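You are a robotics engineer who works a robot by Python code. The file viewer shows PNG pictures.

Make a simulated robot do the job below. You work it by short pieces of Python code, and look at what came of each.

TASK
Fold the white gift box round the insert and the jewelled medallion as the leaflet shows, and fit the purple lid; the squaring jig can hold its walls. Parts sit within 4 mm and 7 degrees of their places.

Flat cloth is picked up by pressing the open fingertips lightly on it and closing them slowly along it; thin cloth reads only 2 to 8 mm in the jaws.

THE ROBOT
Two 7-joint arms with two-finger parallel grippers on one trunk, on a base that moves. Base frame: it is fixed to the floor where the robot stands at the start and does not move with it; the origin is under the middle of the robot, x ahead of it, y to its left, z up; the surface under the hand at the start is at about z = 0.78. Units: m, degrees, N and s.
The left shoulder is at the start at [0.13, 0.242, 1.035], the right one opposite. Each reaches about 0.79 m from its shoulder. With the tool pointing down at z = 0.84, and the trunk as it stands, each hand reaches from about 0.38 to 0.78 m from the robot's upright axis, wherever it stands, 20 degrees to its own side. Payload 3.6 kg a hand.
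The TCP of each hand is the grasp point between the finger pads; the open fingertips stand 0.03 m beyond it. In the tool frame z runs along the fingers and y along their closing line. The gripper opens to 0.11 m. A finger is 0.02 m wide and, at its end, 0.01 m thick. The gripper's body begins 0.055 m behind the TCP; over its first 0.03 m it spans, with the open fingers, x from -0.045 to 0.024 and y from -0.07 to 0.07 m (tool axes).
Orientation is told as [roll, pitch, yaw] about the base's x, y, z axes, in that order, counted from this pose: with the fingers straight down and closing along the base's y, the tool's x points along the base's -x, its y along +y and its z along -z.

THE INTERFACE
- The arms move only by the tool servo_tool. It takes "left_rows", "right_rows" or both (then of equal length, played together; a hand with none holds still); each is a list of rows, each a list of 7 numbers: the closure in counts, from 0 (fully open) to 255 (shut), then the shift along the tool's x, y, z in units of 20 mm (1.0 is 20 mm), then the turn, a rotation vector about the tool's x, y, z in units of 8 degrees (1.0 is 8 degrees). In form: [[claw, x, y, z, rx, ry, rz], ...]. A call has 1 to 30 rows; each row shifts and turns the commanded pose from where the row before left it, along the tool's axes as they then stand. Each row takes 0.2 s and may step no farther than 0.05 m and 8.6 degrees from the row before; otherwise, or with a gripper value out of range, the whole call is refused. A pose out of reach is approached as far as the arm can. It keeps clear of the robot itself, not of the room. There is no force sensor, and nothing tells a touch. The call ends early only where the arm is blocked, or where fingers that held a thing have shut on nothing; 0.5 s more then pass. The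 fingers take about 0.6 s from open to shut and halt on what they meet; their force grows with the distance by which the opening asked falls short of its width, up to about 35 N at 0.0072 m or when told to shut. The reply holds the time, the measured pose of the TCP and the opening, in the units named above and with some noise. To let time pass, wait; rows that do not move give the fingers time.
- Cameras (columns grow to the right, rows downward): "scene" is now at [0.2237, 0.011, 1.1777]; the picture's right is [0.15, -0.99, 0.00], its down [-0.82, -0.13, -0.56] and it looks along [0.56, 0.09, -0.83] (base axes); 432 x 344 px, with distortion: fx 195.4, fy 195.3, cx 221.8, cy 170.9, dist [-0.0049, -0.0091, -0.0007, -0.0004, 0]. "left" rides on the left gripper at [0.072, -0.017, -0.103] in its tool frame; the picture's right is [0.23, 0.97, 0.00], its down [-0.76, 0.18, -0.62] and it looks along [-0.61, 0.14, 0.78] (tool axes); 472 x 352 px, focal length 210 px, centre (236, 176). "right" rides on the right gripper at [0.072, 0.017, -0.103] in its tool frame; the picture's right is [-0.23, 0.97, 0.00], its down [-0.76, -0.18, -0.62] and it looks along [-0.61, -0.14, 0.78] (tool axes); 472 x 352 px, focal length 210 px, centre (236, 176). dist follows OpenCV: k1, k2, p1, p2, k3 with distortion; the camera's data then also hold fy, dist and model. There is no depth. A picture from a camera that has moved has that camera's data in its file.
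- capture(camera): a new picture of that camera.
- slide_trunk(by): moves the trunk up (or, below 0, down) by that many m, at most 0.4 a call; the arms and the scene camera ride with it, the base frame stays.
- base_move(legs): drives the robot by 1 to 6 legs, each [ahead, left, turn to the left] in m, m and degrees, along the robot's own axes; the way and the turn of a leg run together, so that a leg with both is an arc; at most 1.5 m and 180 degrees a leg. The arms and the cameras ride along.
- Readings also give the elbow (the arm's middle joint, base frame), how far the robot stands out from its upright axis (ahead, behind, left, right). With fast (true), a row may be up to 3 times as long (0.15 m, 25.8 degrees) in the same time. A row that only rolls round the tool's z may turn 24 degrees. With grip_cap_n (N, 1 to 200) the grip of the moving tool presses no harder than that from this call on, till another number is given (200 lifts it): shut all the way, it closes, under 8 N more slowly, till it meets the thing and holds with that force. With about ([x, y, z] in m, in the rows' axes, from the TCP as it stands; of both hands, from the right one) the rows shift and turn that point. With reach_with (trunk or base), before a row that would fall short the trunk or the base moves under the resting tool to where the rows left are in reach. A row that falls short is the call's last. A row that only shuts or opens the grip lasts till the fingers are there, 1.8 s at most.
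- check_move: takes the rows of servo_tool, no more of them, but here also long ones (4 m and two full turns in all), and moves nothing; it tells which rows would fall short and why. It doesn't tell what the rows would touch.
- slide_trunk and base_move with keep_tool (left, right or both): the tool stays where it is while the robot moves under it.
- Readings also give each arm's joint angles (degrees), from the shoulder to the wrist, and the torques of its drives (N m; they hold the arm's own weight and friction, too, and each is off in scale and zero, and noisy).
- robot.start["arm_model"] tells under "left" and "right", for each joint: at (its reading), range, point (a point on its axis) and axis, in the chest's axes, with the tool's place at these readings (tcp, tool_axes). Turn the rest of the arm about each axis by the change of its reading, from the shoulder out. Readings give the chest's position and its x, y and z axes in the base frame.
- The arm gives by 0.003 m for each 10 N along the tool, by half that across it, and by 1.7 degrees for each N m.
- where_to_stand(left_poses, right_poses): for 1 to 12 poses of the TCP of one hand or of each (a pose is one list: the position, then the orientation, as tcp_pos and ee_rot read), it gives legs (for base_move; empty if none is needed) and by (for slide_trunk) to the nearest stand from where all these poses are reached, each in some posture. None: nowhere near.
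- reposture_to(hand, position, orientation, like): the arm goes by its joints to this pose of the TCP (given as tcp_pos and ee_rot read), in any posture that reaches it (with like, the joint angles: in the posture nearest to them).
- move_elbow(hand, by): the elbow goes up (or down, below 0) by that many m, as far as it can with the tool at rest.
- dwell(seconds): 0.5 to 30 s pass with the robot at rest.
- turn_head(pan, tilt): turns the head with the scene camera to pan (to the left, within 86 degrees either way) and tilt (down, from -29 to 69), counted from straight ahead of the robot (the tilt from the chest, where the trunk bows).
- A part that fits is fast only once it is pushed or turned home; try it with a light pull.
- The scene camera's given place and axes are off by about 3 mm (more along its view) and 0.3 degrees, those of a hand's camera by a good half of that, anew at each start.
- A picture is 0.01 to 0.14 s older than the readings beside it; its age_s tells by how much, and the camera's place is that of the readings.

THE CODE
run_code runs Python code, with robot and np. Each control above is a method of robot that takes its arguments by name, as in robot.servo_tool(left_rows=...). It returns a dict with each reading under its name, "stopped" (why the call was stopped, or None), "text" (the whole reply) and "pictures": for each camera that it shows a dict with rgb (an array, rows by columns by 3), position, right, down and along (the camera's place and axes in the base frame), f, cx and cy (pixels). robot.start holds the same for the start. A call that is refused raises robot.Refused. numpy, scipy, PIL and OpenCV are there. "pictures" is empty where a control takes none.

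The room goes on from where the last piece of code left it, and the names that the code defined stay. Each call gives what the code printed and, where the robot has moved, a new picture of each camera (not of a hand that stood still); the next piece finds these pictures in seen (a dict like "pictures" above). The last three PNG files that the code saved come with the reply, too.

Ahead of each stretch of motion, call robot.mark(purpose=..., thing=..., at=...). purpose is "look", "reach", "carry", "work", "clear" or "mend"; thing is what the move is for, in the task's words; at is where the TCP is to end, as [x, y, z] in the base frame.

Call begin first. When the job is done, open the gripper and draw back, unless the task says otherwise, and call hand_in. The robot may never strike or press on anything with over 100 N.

Request:
begin()

```text
The code runs in /workdir/runs/start0.
time: 0.0
left_tcp_pos: [0.4956, 0.2608, 1.0172]
left_ee_rot: [0.0, 0.1, -0.1]
left_width: 0.11
left_joint angles: [134.3, 53.4, -91.5, 107.0, 158.9, -131.1, 103.7]
left_joint torques: [12.28, -1.87, 6.82, -1.79, -0.08, -0.05, 0.07]
left_elbow: [0.3146, 0.4726, 1.1258]
right_tcp_pos: [0.4598, -0.1157, 1.0109]
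right_ee_rot: [0.0, 0.2, 0.0]
right_width: 0.1098
right_joint angles: [141.4, 33.1, -98.1, 110.3, -95.8, 110.2, -140.3]
right_joint torques: [16.52, -0.41, 5.27, -3.43, -0.01, 0.04, -0.06]
right_elbow: [0.365, -0.389, 1.1833]
trunk travel left (down, up): [-0.154, 0.609]
robot x, y, heading: [-0.0017, -0.0, 0.2]
stands out: [0.55, 0.27, 0.541, 0.451]
chest position: [0.1119, -0.0, 1.0413]
chest axes: [[0.9515, 0.0, -0.3076], [0.0, 1.0, -0.0001], [0.3076, 0.0001, 0.9515]]
head pan, tilt: [8.8, 55.6]
at 0 s; pictures: scene, right, left
```

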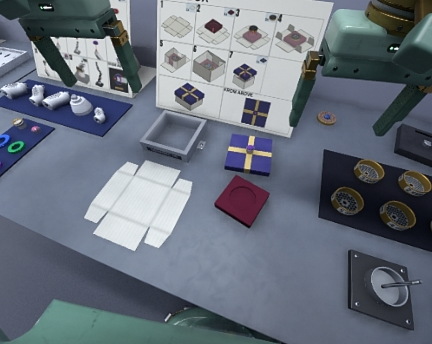

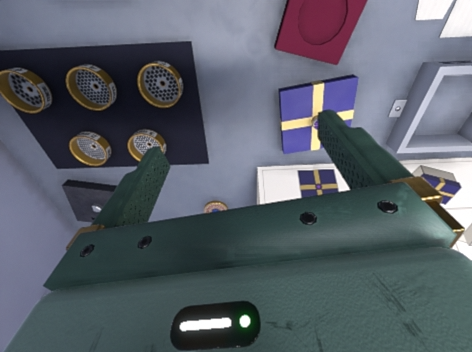

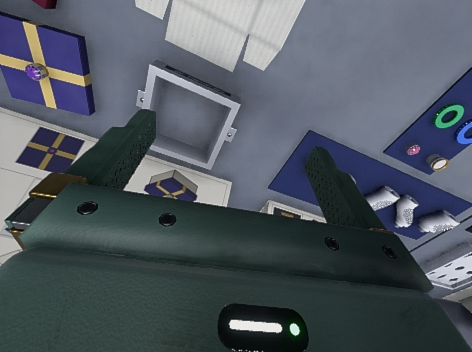

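```python
from PIL import Image
import cv2
print(robot.start.keys())
P=robot.start['pictures']
for k,v in P.items():
    print(k,{a:b for a,b in v.items() if a!='rgb'})
def save(img,name,box=None,s=4):
    im=Image.fromarray(np.asarray(img).astype(np.uint8))
    if box: im=im.crop(box)
    im=im.resize((int(im.width*s),int(im.height*s)),Image.BICUBIC); im.save(name)
def avg(cam,n=8):
    ps=[robot.capture(camera=cam)['pictures'][cam] for i in range(n)]
    p=dict(ps[-1]); p['rgb']=np.mean([q['rgb'] for q in ps],0)
    return p
S0=avg('scene')
save(S0['rgb'],'a.png',(145,0,345,145),6)
save(S0['rgb'],'b.png',(70,90,350,260),5)
print(robot.start['arm_model'])
```

```text
dict_keys(['stopped', 'text', 'time', 'left_tcp_pos', 'left_ee_rot', 'left_width', 'left_joint angles', 'left_joint torques', 'left_elbow', 'right_tcp_pos', 'right_ee_rot', 'right_width', 'right_joint angles', 'right_joint torques', 'right_elbow', 'trunk travel left (down, up)', 'robot x, y, heading', 'stands out', 'chest position', 'chest axes', 'head pan, tilt', 'pictures', 'arm_model'])
scene {'position': array([0.2237, 0.011 , 1.1777]), 'right': array([ 0.1529, -0.9882,  0.    ]), 'down': array([-0.8154, -0.1262, -0.565 ]), 'along': array([ 0.5583,  0.0864, -0.8251]), 'f': 195.4, 'cx': 221.8, 'cy': 170.9, 'fy': 195.3, 'dist': array([-0.0049, -0.0091, -0.0007, -0.0004,  0.    ]), 'model': 'radial', 'age_s': 0.087}
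right {'position': array([ 0.3895, -0.1   ,  1.1164]), 'right': array([ 0.2278,  0.9737, -0.001 ]), 'down': array([ 0.7623, -0.1778,  0.6223]), 'along': array([ 0.6057, -0.1425, -0.7828]), 'f': 209.6, 'cx': 236.0, 'cy': 176.0, 'age_s': 0.087}
left {'position': array([0.4233, 0.243 , 1.1195]), 'right': array([-2.289e-01,  9.735e-01, -2.000e-04]), 'down': array([0.7613, 0.1792, 0.6231]), 'along': array([ 0.6066,  0.1425, -0.7822]), 'f': 209.6, 'cx': 236.0, 'cy': 176.0, 'age_s': 0.09}
{'left': {'at': [134.34, 53.43, -91.46, 106.98, 158.95, -131.06, 103.73], 'range': [[-66.0, 170.0], [-23.0, 147.0], [-147.0, 147.0], [2.0, 144.0], [-164.0, 164.0], [-164.0, 164.0], [-172.0, 172.0]], 'point': [[0.0192, 0.1736, 0.0001], [0.0192, 0.2416, 0.0001], [0.0591, 0.3168, 0.0391], [0.1693, 0.4748, 0.146], [0.2269, 0.4181, 0.1989], [0.3134, 0.2606, 0.2768], [0.3303, 0.2605, 0.2245]], 'axis': [[0.0, -1.0, -0.0001], [-0.6994, -0.0001, 0.7147], [-0.4258, -0.8031, -0.4168], [0.6845, 0.0153, -0.7288], [-0.4415, 0.8042, -0.3978], [-0.9545, 0.2051, 0.2166], [-0.3081, 0.0002, 0.9514]], 'slides': [False, False, False, False, False, False, False], 'tcp': [0.3719, 0.2605, 0.0961], 'tool_axes': [[-0.9514, -0.0007, -0.308], [-0.0006, 1.0, -0.0004], [0.3081, -0.0002, -0.9514]]}, 'right': {'at': [141.41, 33.05, -98.14, 110.33, -95.82, 110.19, -140.26], 'range': [[-66.0, 170.0], [-23.0, 147.0], [-147.0, 147.0], [2.0, 144.0], [-164.0, 164.0], [-164.0, 164.0], [-172.0, 172.0]], 'point': [[0.0192, -0.1737, 0.0001], [0.0192, -0.2418, 0.0001], [0.0681, -0.2928, 0.0614], [0.1952, -0.3878, 0.2143], [0.236, -0.3051, 0.2435], [0.2825, -0.1156, 0.2603], [0.2994, -0.1156, 0.2079]], 'axis': [[0.0, -1.0, -0.0001], [0.7821, 0.0001, -0.6232], [0.5224, -0.5454, 0.6555], [-0.7261, 0.1186, 0.6773], [0.2378, 0.9675, 0.0855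], [-0.3731, 0.6658, -0.6462], [0.3072, -0.0003, -0.9517]], 'slides': [False, False, False, False, False, False, False], 'tcp': [0.3409, -0.1157, 0.0795], 'tool_axes': [[-0.9517, 0.0, -0.3072], [0.0001, 1.0, -0.0003], [0.3072, -0.0003, -0.9517]]}}
at 0 s; pictures: a.png, b.png
```

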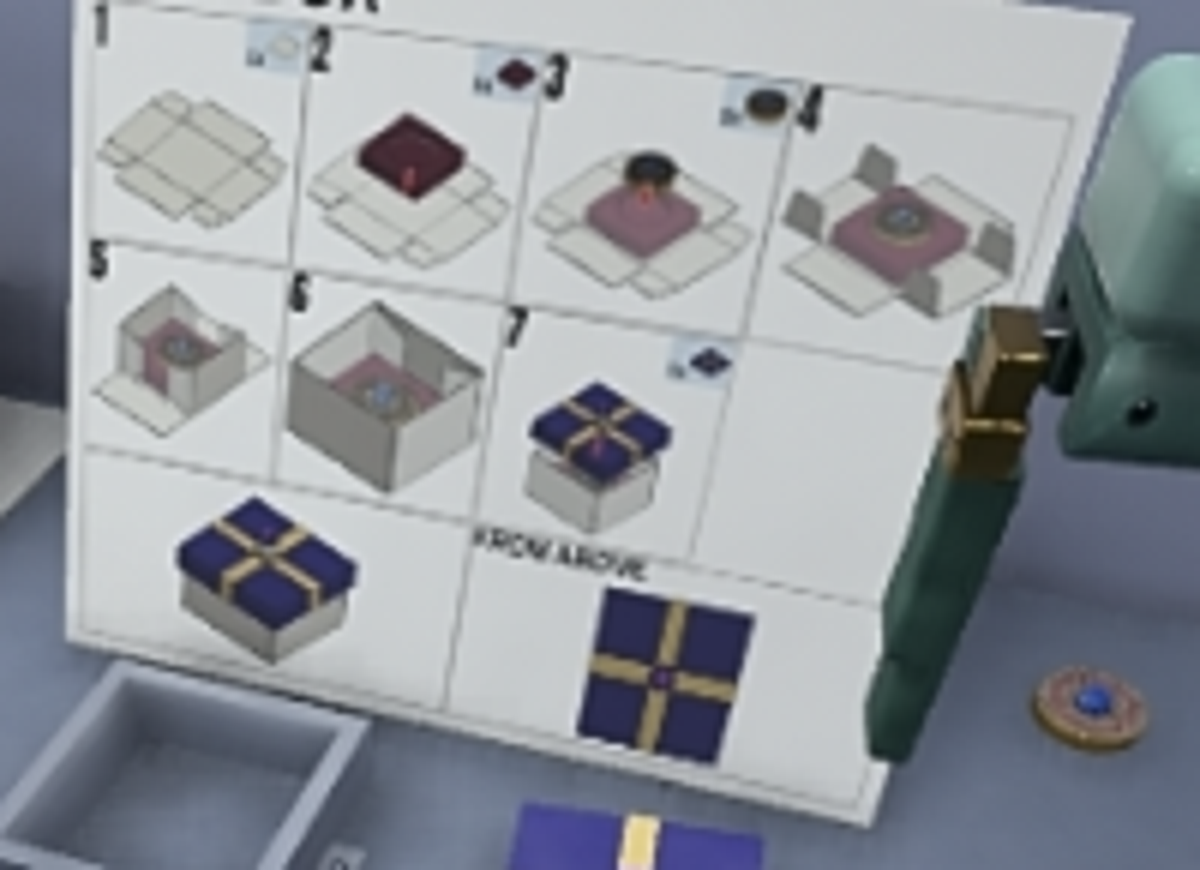

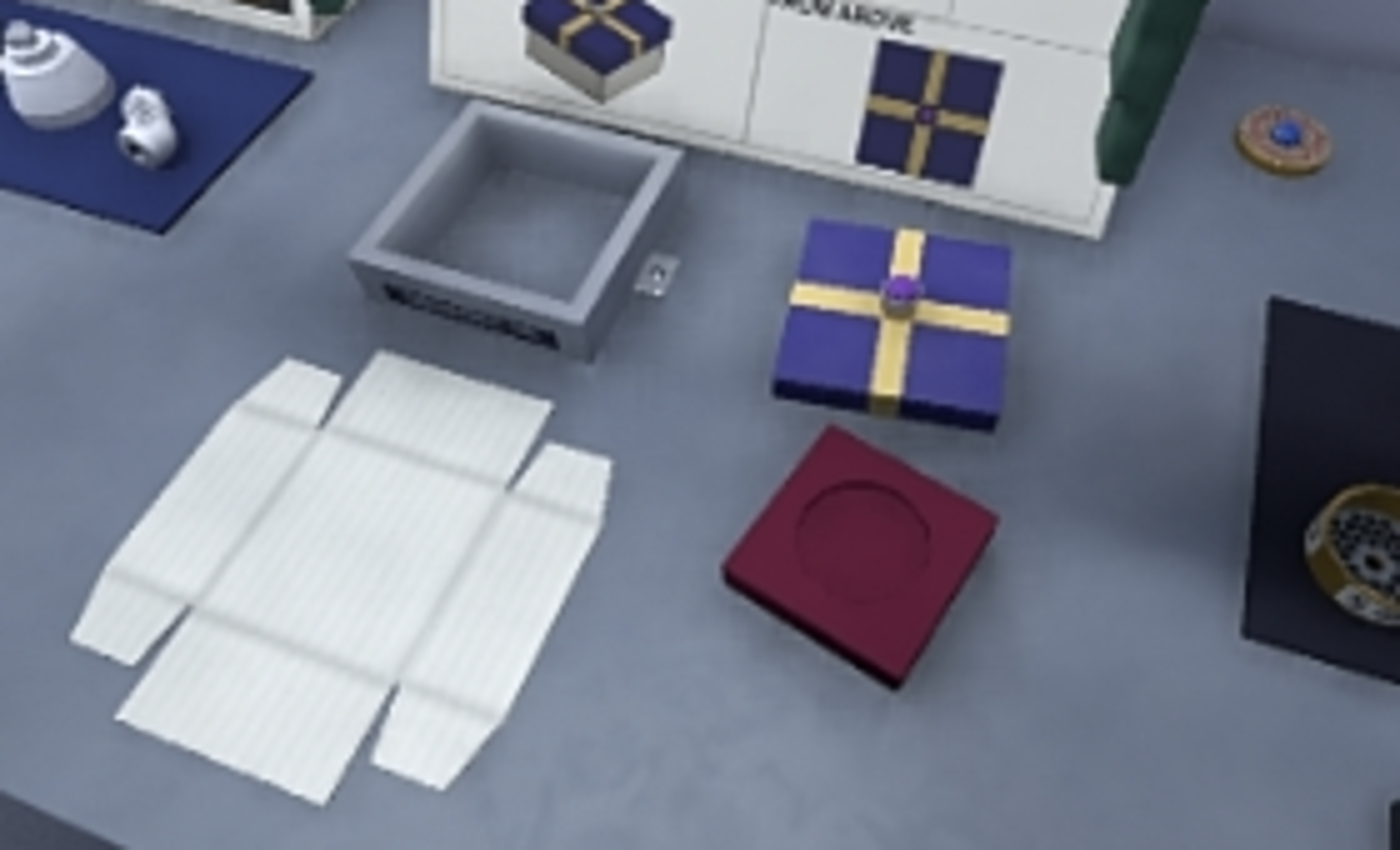

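```python
L0=avg('left');R0=avg('right')
def ray(p,u,v):
    if 'dist' in p:
        K=np.array([[p['f'],0,p['cx']],[0,p['fy'],p['cy']],[0,0,1]])
        x,y=cv2.undistortPoints(np.array([[[u,v]]],float),K,np.array(p['dist']))[0,0]
    else: x,y=(u-p['cx'])/p['f'],(v-p['cy'])/p['f']
    d=x*np.array(p['right'])+y*np.array(p['down'])+np.array(p['along'])
    return np.array(p['position']),d/np.linalg.norm(d)
def onz(p,u,v,z):
    o,d=ray(p,u,v); return o+d*(z-o[2])/d[2]
def proj(p,X):
    X=np.asarray(X,float)-np.array(p['position'])
    z=X@np.array(p['along']);x=X@np.array(p['right'])/z;y=X@np.array(p['down'])/z
    if 'dist' in p:
        k1,k2,p1,p2,k3=p['dist'];r2=x*x+y*y;c=1+k1*r2+k2*r2*r2+k3*r2**3
        x,y=x*c+2*p1*x*y+p2*(r2+2*x*x),y*c+p1*(r2+2*y*y)+2*p2*x*y
    return np.stack([p['cx']+p['f']*x,p['cy']+p.get('fy',p['f'])*y],-1)
def tri(obs):
    A=np.zeros((3,3));b=np.zeros(3);rs=[ray(*o) for o in obs]
    for o,d in rs:
        M=np.eye(3)-np.outer(d,d);A+=M;b+=M@o
    X=np.linalg.solve(A,b)
    return X,[np.linalg.norm(np.cross(X-o,d)) for o,d in rs]
def ortho(p,z,x0,x1,y0,y1,res=0.0005,grid=0.02):
    xs=np.arange(x1,x0,-res);ys=np.arange(y1,y0,-res)
    X,Y=np.meshgrid(xs,ys,indexing='ij')
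    uv=proj(p,np.stack([X,Y,np.full_like(X,z)],-1)).astype(np.float32)
    im=cv2.remap(np.asarray(p['rgb']).astype(np.float32),uv[...,0],uv[...,1],cv2.INTER_CUBIC).clip(0,255).astype(np.uint8)
    if grid:
        for x in np.arange(np.ceil(x0/grid),x1/grid)*grid:
            r=int(round((x1-x)/res));cv2.line(im,(0,r),(8,r),(255,255,0));cv2.putText(im,'%.2f'%x,(10,r+4),0,0.4,(255,255,0))
            for y in np.arange(np.ceil(y0/grid),y1/grid)*grid:
                cv2.circle(im,(int(round((y1-y)/res)),r),1,(255,0,0),-1)
        for y in np.arange(np.ceil(y0/grid),y1/grid)*grid:
            c=int(round((y1-y)/res));cv2.line(im,(c,0),(c,8),(255,255,0));cv2.putText(im,'%.2f'%y,(c-15,20),0,0.4,(255,255,0))
    return im
np.set_printoptions(precision=4,suppress=True)
save(L0['rgb'],'a.png',(0,0,330,220),4)
save(R0['rgb'],'b.png',(170,0,472,230),4)
save(ortho(S0,0.78,0.25,0.75,-0.25,0.35),'c.png',s=1)
```

```text
at 0 s; pictures: a.png, b.png, c.png
```

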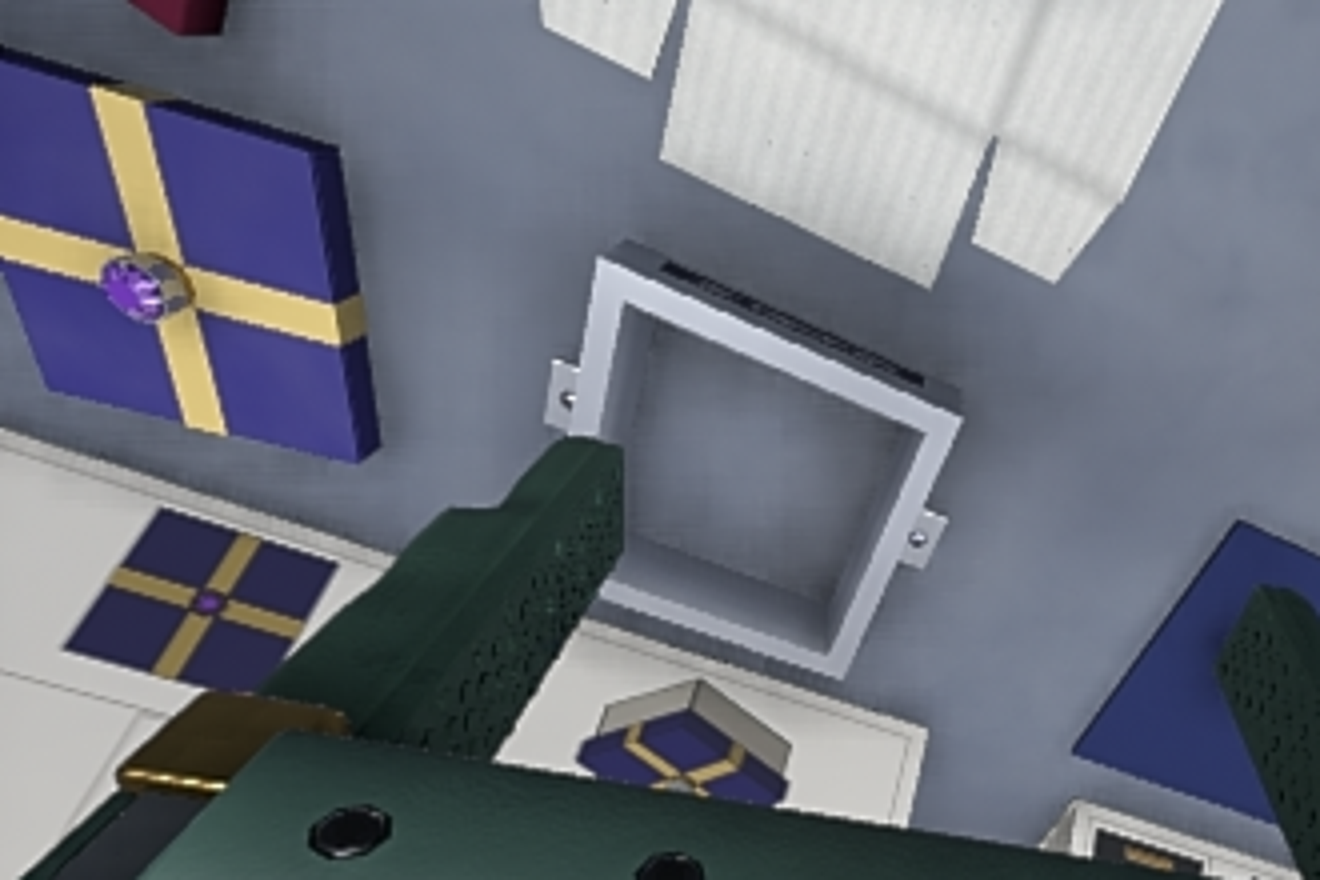

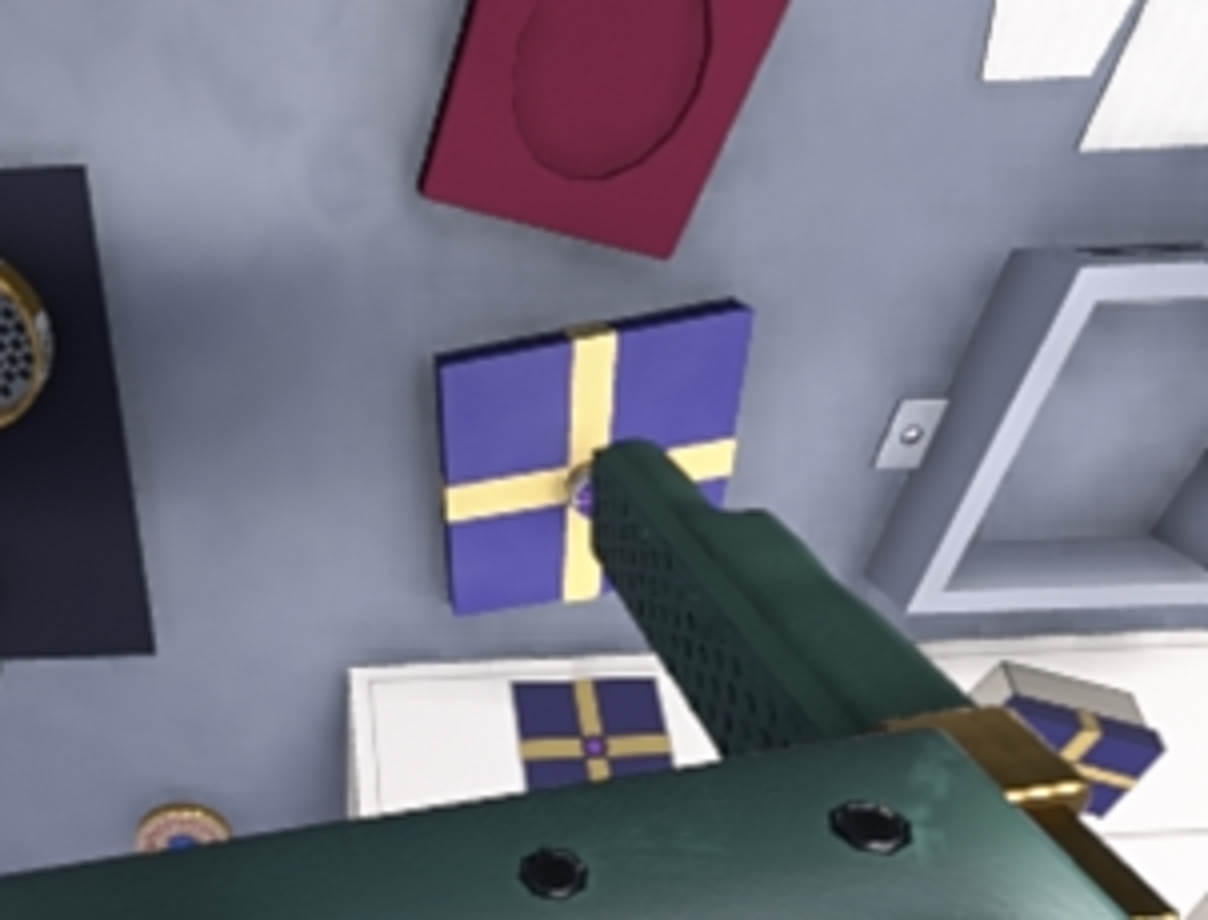

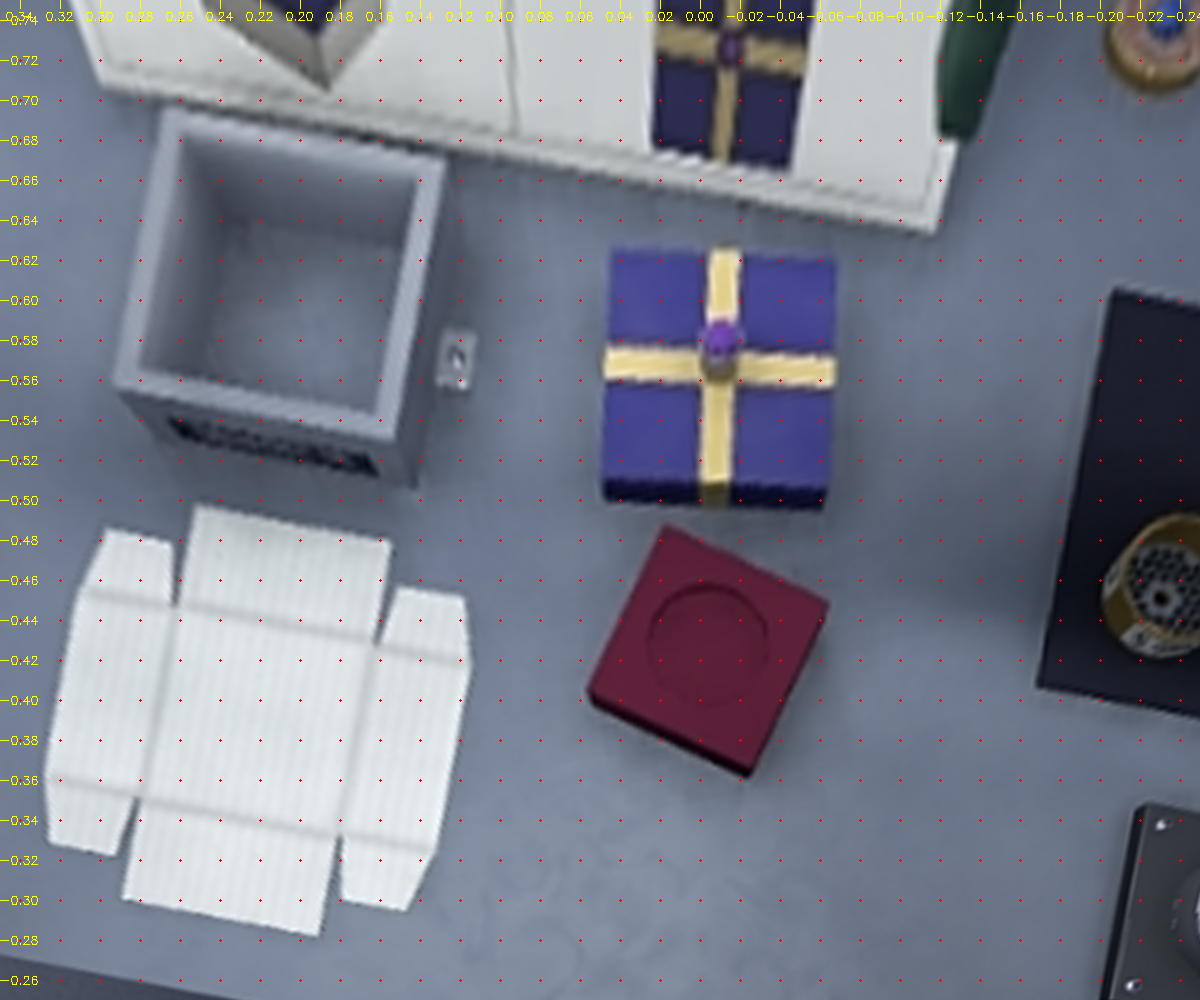

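```python
def s_(X,Y): return (S0,70+X/5-.5,90+Y/5-.5)
def l_(X,Y): return (L0,X/4-.5,Y/4-.5)
def r_(X,Y): return (R0,170+X/4-.5,Y/4-.5)
pts={'wall FL':[s_(379,350),l_(931,290)],'wall FR':[s_(555,401),l_(660,157),r_(1080,152)],
'tabL o':[s_(289,357),l_(1055,283)],'tabL i':[s_(342,375),l_(972,240)],
'tabR i':[s_(548,442),l_(651,78),r_(1092,76)],'tabR o':[s_(612,460),l_(541,25),r_(983,81)],
'jig NL':[s_(349,258),l_(963,418)],'jig NR':[s_(587,322),l_(598,257),r_(1083,267)],'jig FL':[s_(470,100),l_(843,679)],'jig FR':[s_(683,152),r_(908,613)],
'jigi NL':[s_(381,249),l_(925,432)],'jigi NR':[s_(571,303),l_(625,302),r_(1097,302)],'jigi FL':[s_(481,111),l_(828,655)],'jigi FR':[s_(657,155),r_(945,589)],
'jigb NR':[s_(592,362),l_(627,238),r_(1015,250)],'screw':[s_(657,274),l_(568,399),r_(911,434)],
'lid NL':[s_(773,378),l_(308,152),r_(752,308)],'lid NR':[s_(998,412),r_(440,367)],'lid FR':[s_(1013,246),l_(45,388),r_(455,615)],'lid FL':[s_(810,218),l_(358,463)],
'lidb NL':[s_(774,396),l_(338,146),r_(735,298)],'gem':[s_(901,289),l_(130,290)],
'ins FL':[s_(831,424),l_(180,36),r_(668,260)],'ins FR':[s_(999,517),r_(423,195)],'med':[s_(1286,132),r_(182,850)]}
for k,o in pts.items():
    X,e=tri(o);print(k,X,np.round(np.array(e)*1000,1))
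```

```text
wall FL [0.4969 0.2534 0.7795] [1.4 1.4]
wall FR [0.4779 0.155  0.7836] [2.  2.4 1.7]
tabL o [0.4843 0.2969 0.781 ] [1.9 1.9]
tabL i [0.4769 0.264  0.7827] [1.3 1.3]
tabR i [0.4563 0.1521 0.7823] [1.7 1.5 2.2]
tabR o [0.4502 0.1187 0.7831] [1.3 1.3 1.5]
jig NL [0.5311 0.2734 0.8083] [1.8 1.8]
jig NR [0.5055 0.1429 0.8136] [3.4 2.5 2. ]
jig FL [0.6583 0.2493 0.8113] [0.5 0.5]
jig FR [0.6336 0.1188 0.8142] [2.1 2.1]
jigi NL [0.5404 0.2606 0.8068] [2.2 2.2]
jigi NR [0.5175 0.1524 0.813 ] [1.8 1.7 2. ]
jigi FL [0.6478 0.24   0.8116] [1.9 1.9]
jigi FR [0.6247 0.1309 0.8162] [0.5 0.5]
jigb NR [0.5054 0.1437 0.7821] [2.2 2.2 1.9]
screw [0.5674 0.1223 0.7846] [1.3 1.2 1.7]
lid NL [0.4993 0.0489 0.7971] [1.  1.  1.5]
lid NR [ 0.4959 -0.0595  0.7967] [0.2 0.2]
lid FR [ 0.6026 -0.0645  0.7986] [0.8 1.5 1.3]
lid FL [0.6071 0.0441 0.7974] [0.9 0.9]
lidb NL [0.4993 0.0492 0.7816] [1.8 1.8 2. ]
gem [ 0.5502 -0.0079  0.8134] [0.2 0.2]
ins FL [0.4765 0.0186 0.798 ] [1.3 1.2 1.7]
ins FR [ 0.4392 -0.0602  0.7984] [0.9 0.9]
med [ 0.7478 -0.2359  0.7771] [0.1 0.1]
at 0 s; pictures: none, as the robot has not moved
```

```python
S0=avg('scene',24)
src=np.float32([[145+88/6,4/6],[145+1074/6,118/6],[145+862/6,806/6],[145+80/6,630/6]])-.5
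H=cv2.getPerspectiveTransform(src,np.float32([[20,20],[1380,20],[1380,1020],[20,1020]]))
im=cv2.warpPerspective(S0['rgb'].astype(np.float32),H,(1400,1040),flags=cv2.INTER_LANCZOS4)
save(im.clip(0,255),'a.png',s=1)
g=lambda a:255*(np.asarray(a)/255.)**0.6
save(np.hstack([g(S0['rgb'])[0:150,20:160],g(S0['rgb'])[0:150,280:432]]),'b.png',s=5)
save(S0['rgb'],'c.png',(75,150,205,260),10)
```

```text
at 0 s; pictures: a.png, b.png, c.png
```

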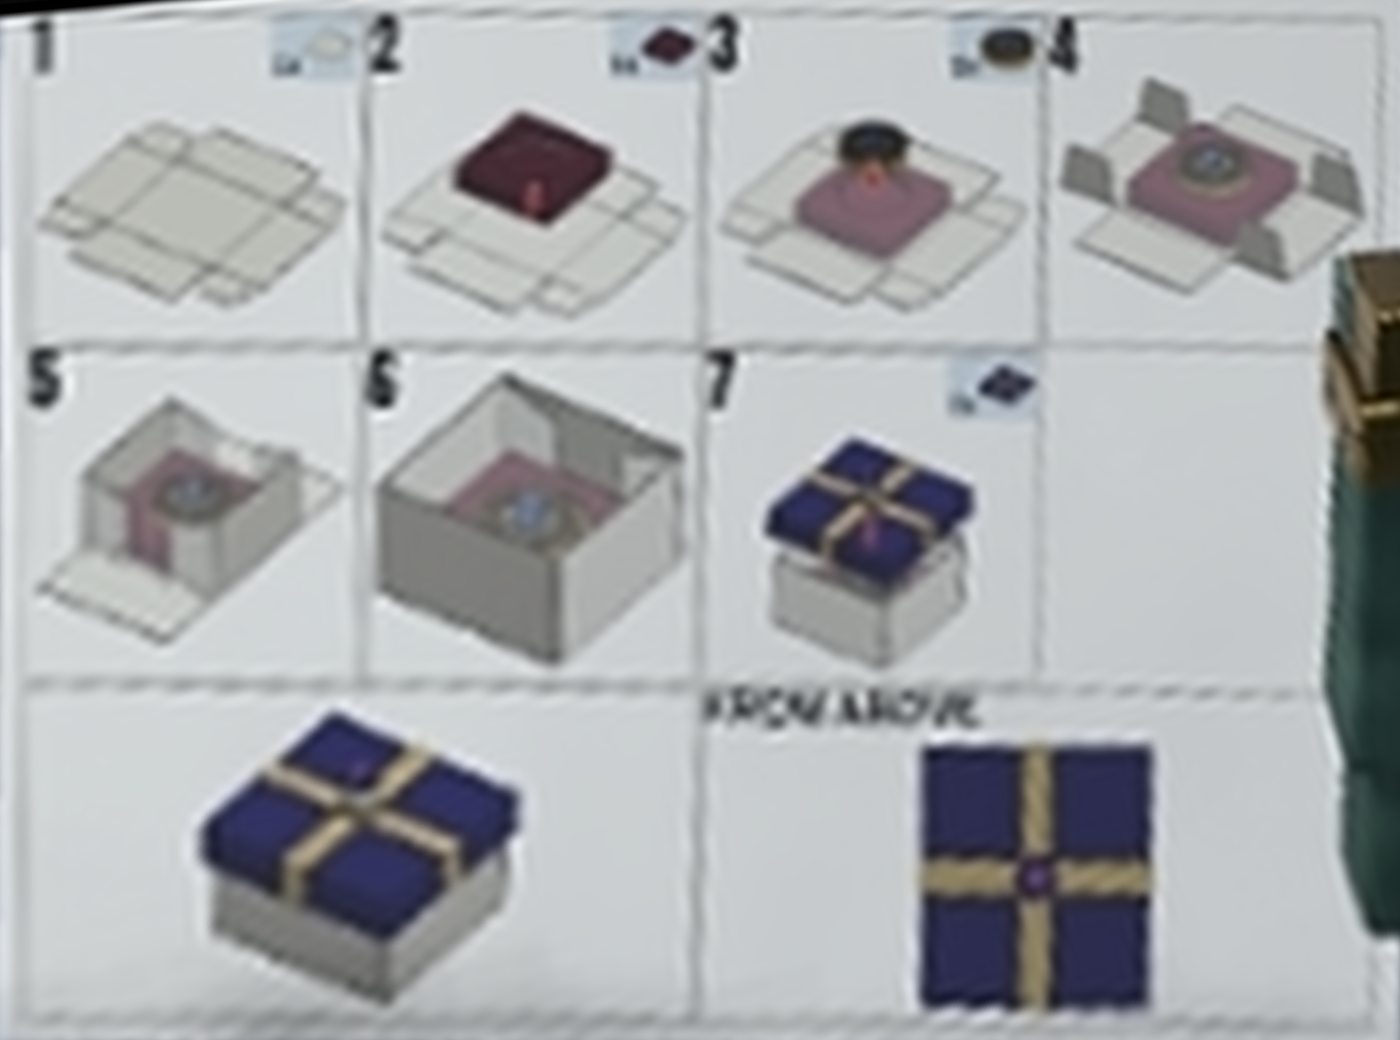

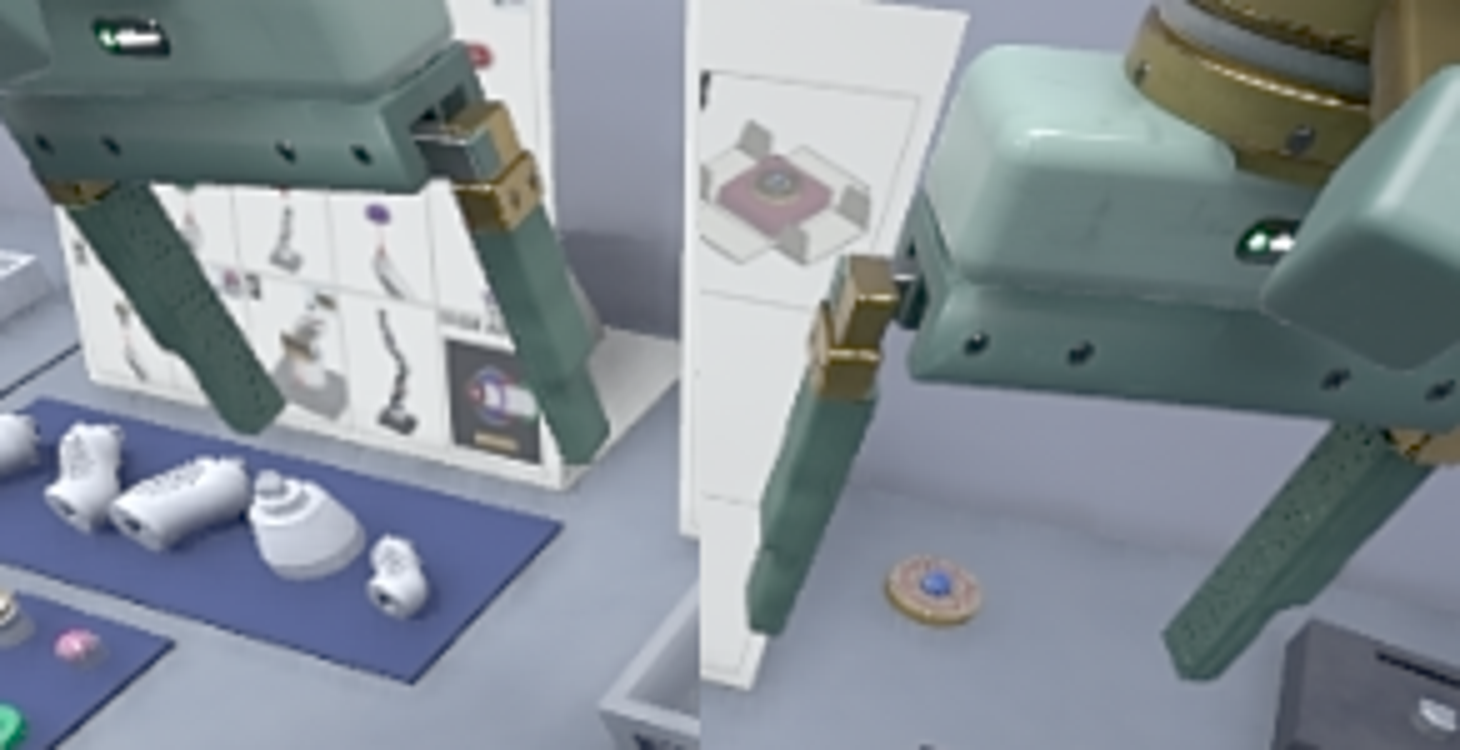

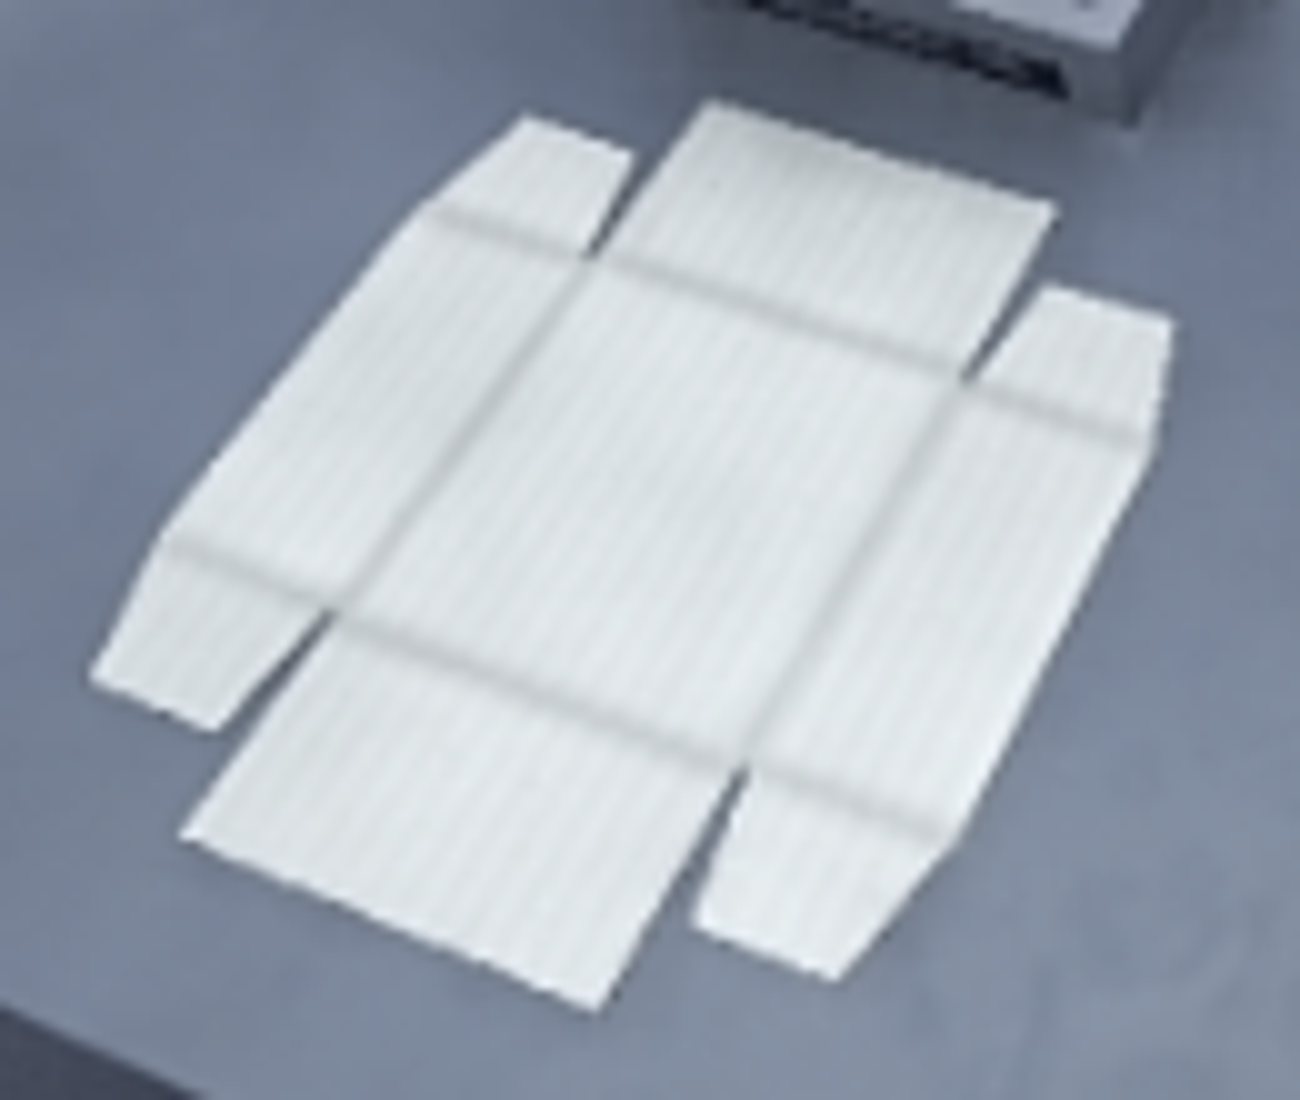

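```python
from scipy.spatial.transform import Rotation as Rot
from scipy.optimize import least_squares
from scipy.ndimage import map_coordinates
def avg(cam,n=8):
    rs=[robot.capture(camera=cam) for i in range(n)]
    ps=[r['pictures'][cam] for r in rs]
    p=dict(ps[-1])
    for k in ['rgb','position','right','down','along']: p[k]=np.mean([q[k] for q in ps],0)
    p['cam']=cam
    return p
S0=avg('scene',16);L0=avg('left',16);R0=avg('right',16)
print(robot.capture(camera='left')['text'])
PAR={}
for c in ['scene','left','right']:
    for k in range(6): PAR[c+str(k)]=0.
def cal(p,Q=None):
    Q=Q or PAR;c=p['cam'];v=[Q[c+str(k)] for k in range(6)]
    M=np.stack([p['right'],p['down'],p['along']],1)
    q=dict(p);q['position']=p['position']+M@np.array(v[:3]);M=M@Rot.from_rotvec(v[3:]).as_matrix()
    q['right'],q['down'],q['along']=M.T
    return q
def W(Q,n,pts):
    pts=np.array(pts,float);c,s=np.cos(Q[n+'t']),np.sin(Q[n+'t'])
    return np.stack([Q[n+'x']+c*pts[...,0]-s*pts[...,1],Q[n+'y']+s*pts[...,0]+c*pts[...,1],pts[...,2]],-1)
PAR.update(Bx=.39,By=.221,Bt=-.183,Bz=.781,La=.098,wb=.05,Lb=.098,ta=.048,tL=.080,tb1=.055,tb2=.089,hb=.051,
 Jx=.582,Jy=.196,Jt=-.185,Jz=.812,Jo=.066,Ji=.055,Ix=.418,Iy=-.003,It=-.44,Iz=.797,Ia=.044,Ib=.044,Ir=.029,
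 Dx=.551,Dy=-.008,Dt=-.04,Dz=.797,Da=.054,Db=.054)
def blank(Q,n='B'):
    o=[];z=Q['Bz']
    for a in (1,-1):
        o.append([[a*Q['La'],-Q['wb'],z],[a*Q['La'],Q['wb'],z]])
        o.append([[-Q['ta'],a*Q['Lb'],z],[Q['ta'],a*Q['Lb'],z]])
        for b in (1,-1):
            o.append([[a*Q['La'],b*Q['wb'],z],[a*.075,b*Q['wb'],z]])
            o.append([[a*Q['tL'],b*Q['tb1'],z],[a*Q['tL'],b*Q['tb2'],z]])
            o.append([[a*Q['tL'],b*Q['tb2'],z],[a*Q['ta'],b*Q['Lb'],z]])
            o.append([[a*Q['tL'],b*Q['tb1'],z],[a*(.7*Q['tL']+.3*Q['ta']),b*(.7*Q['tb1']+.3*Q['hb']),z]])
    return W(Q,n,o)
def sq(Q,n,a,b,z,which='FLNR'):
    d={'F':[[a,-b,z],[a,b,z]],'L':[[a,b,z],[-a,b,z]],'N':[[-a,b,z],[-a,-b,z]],'R':[[-a,-b,z],[a,-b,z]]}
    return W(Q,n,[d[k] for k in which])
def circ(Q,n,r,z,N=16):
    t=np.linspace(0,2*np.pi,N+1);r=r/np.cos(np.pi/N)**.67;p=np.stack([r*np.cos(t),r*np.sin(t),t*0+z],1)
    return W(Q,n,np.stack([p[:-1],p[1:]],1))
def gmask(p):
    a=p['rgb'];m=(a[...,1]>a[...,0]*1.12+2)&(a[...,1]>a[...,2]*0.98)
    m=cv2.morphologyEx(m.astype(np.uint8),cv2.MORPH_OPEN,np.ones((3,3)))
    return cv2.dilate(m,np.ones((9,9)))>0
def findedges(p,segs,rng,thr=6):
    q=cal(p);uv=proj(q,segs);img=p['rgb'];Hh,Ww=img.shape[:2]
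    if 'mask' not in p:p['mask']=gmask(p)
    out=[];ss=np.arange(-rng-1,rng+1.01,.25)
    dep=(segs-q['position'])@q['along']
    for i,(a,b) in enumerate(uv):
        Ln=np.linalg.norm(b-a)
        if Ln<2 or dep[i].min()<.01:continue
        d=(b-a)/Ln;nn=np.array([-d[1],d[0]])
        for t in np.linspace(.12,.88,int(np.clip(Ln/3,2,20))):
            c=a+(b-a)*t
            if not(4<c[0]<Ww-5 and 4<c[1]<Hh-5) or p['mask'][int(c[1]),int(c[0])]:continue
            pp=c+ss[:,None]*nn
            pr=np.stack([map_coordinates(img[...,k],[pp[:,1],pp[:,0]],order=1) for k in range(3)],1)
            gr=np.linalg.norm(pr[4:]-pr[:-4],axis=1);s2=ss[2:-2];j=gr.argmax()
            if gr[j]<thr or j<2 or j>len(gr)-3:continue
            w=np.clip(gr-.6*gr[j],0,None)*(abs(s2-s2[j])<1.3)
            out.append([i,*(c+nn*(w@s2/w.sum()))])
    return np.array(out).reshape(-1,3)
def fit(views,free,rngs=(3,2,1.5),extra=None,show=True):
    for rng in rngs:
        E=[findedges(p,f(PAR),rng) for p,f in views]
        x0=np.array([PAR[k] for k in free])
        def res(x):
            Q=dict(PAR);Q.update(zip(free,x));r=[]
            for (p,f),e in zip(views,E):
                if not len(e):continue
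                uv=proj(cal(p,Q),f(Q))[e[:,0].astype(int)];d=uv[:,1]-uv[:,0];d/=np.linalg.norm(d,axis=1)[:,None]
                v=e[:,1:]-uv[:,0];rr=(v[:,0]*d[:,1]-v[:,1]*d[:,0])/.35
                r.append(np.sign(rr)*np.sqrt(np.log1p(rr*rr)))
            for k,v,v0 in zip(free,x,x0):
                if k[:-1] in('scene','left','right'):
                    sg=[.003,.003,.005,.005,.005,.005][int(k[-1])]*(1 if k[0]=='s' else .6);r.append([v/sg])
                else:r.append([(v-v0)/(.2 if k[-1]=='t' else .01)])
            if extra:r.append(extra(Q))
            return np.concatenate(r)
        s=least_squares(res,x0,x_scale=1e-3,max_nfev=30);PAR.update(zip(free,s.x))
    sd=np.sqrt(np.diag(np.linalg.inv(s.jac.T@s.jac)))
    if show:print([len(e) for e in E],'rms',np.sqrt(np.mean(s.fun**2)).round(2),'; '.join('%s %.4f(%.1f)'%(k,PAR[k],d*1000) for k,d in zip(free,sd)))
def overlay(p,segs,name,box=None,s=3,gam=1):
    box=box or (0,0,p['rgb'].shape[1],p['rgb'].shape[0])
    im=Image.fromarray((255*(p['rgb']/255.)**gam).astype(np.uint8)).crop(box);im=np.array(im.resize((im.width*s,im.height*s),Image.BICUBIC))
    if segs is not None:
      for a,b in (proj(cal(p),segs)+.5-np.array(box[:2]))*s-.5:
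        if np.abs([a,b]).max()<2e4: cv2.line(im,tuple(int(round(v*16)) for v in a),tuple(int(round(v*16)) for v in b),(255,60,0),1,cv2.LINE_AA,4)
    Image.fromarray(im).save(name)
cat=np.concatenate
jig=lambda Q:cat([sq(Q,'J',Q['Jo'],Q['Jo'],Q['Jz']),sq(Q,'J',Q['Ji'],Q['Ji'],Q['Jz'])])
ins=lambda Q,n='I',w='FLNR':sq(Q,n,Q['Ia'],Q['Ib'],Q[n+'z'],w)
lid=lambda Q,w='FLNR':sq(Q,'D',Q['Da'],Q['Db'],Q['Dz'],w)
m0=lambda Q:cat([blank(Q),jig(Q),ins(Q,w='FLR'),lid(Q,'FLR'),sq(Q,'I',Q['Ia'],Q['Ib'],Q['Bz']-.001,'N'),sq(Q,'D',Q['Da'],Q['Db'],Q['Bz']-.001,'N')])
mL=lambda Q:cat([blank(Q),jig(Q),lid(Q,'FR'),sq(Q,'D',Q['Da'],Q['Db'],Q['Bz']-.001,'NL')])
mR=lambda Q:cat([blank(Q),jig(Q),ins(Q,w='FL'),lid(Q,'FL'),sq(Q,'D',Q['Da'],Q['Db'],Q['Bz']-.001,'NR'),sq(Q,'I',Q['Ia'],Q['Ib'],Q['Bz']-.001,'R')])
VIEWS=[(S0,m0),(L0,mL),(R0,mR)]
FREE=[k for k in PAR if k!='hb']
fit(VIEWS,FREE)
overlay(S0,m0(PAR),'a.png',(70,90,300,260),6);overlay(L0,mL(PAR),'b.png',(0,0,330,200),4);overlay(R0,mR(PAR),'c.png',(260,0,472,180),5)
```

```text
taken
[300, 266, 233] rms 0.48 scene0 -0.0004(1.5); scene1 -0.0005(1.5); scene2 0.0007(2.0); scene3 -0.0006(2.1); scene4 -0.0050(2.3); scene5 0.0015(1.8); left0 -0.0004(1.6); left1 0.0005(1.3); left2 -0.0002(1.9); left3 -0.0020(2.0); left4 0.0016(2.2); left5 0.0012(1.9); right0 -0.0000(1.5); right1 -0.0008(1.3); right2 -0.0002(1.9); right3 0.0030(2.0); right4 -0.0016(2.3); right5 -0.0011(1.9); Bx 0.3892(1.5); By 0.2240(1.6); Bt -0.1871(2.2); Bz 0.7814(2.7); La 0.0996(0.6); wb 0.0501(0.3); Lb 0.1001(0.7); ta 0.0436(1.3); tL 0.0792(0.5); tb1 0.0577(0.5); tb2 0.0909(0.6); Jx 0.5823(2.0); Jy 0.1974(1.5); Jt -0.1884(2.5); Jz 0.8123(2.5); Jo 0.0662(0.4); Ji 0.0557(0.4); Ix 0.4182(1.5); Iy -0.0012(1.3); It -0.4424(3.7); Iz 0.7968(2.6); Ia 0.0441(0.3); Ib 0.0446(0.3); Ir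 0.0290(10.0); Dx 0.5513(1.9); Dy -0.0058(1.4); Dt -0.0437(2.9); Dz 0.7971(2.7); Da 0.0547(0.4); Db 0.0540(0.4)
at 0 s; pictures: a.png, b.png, c.png
```

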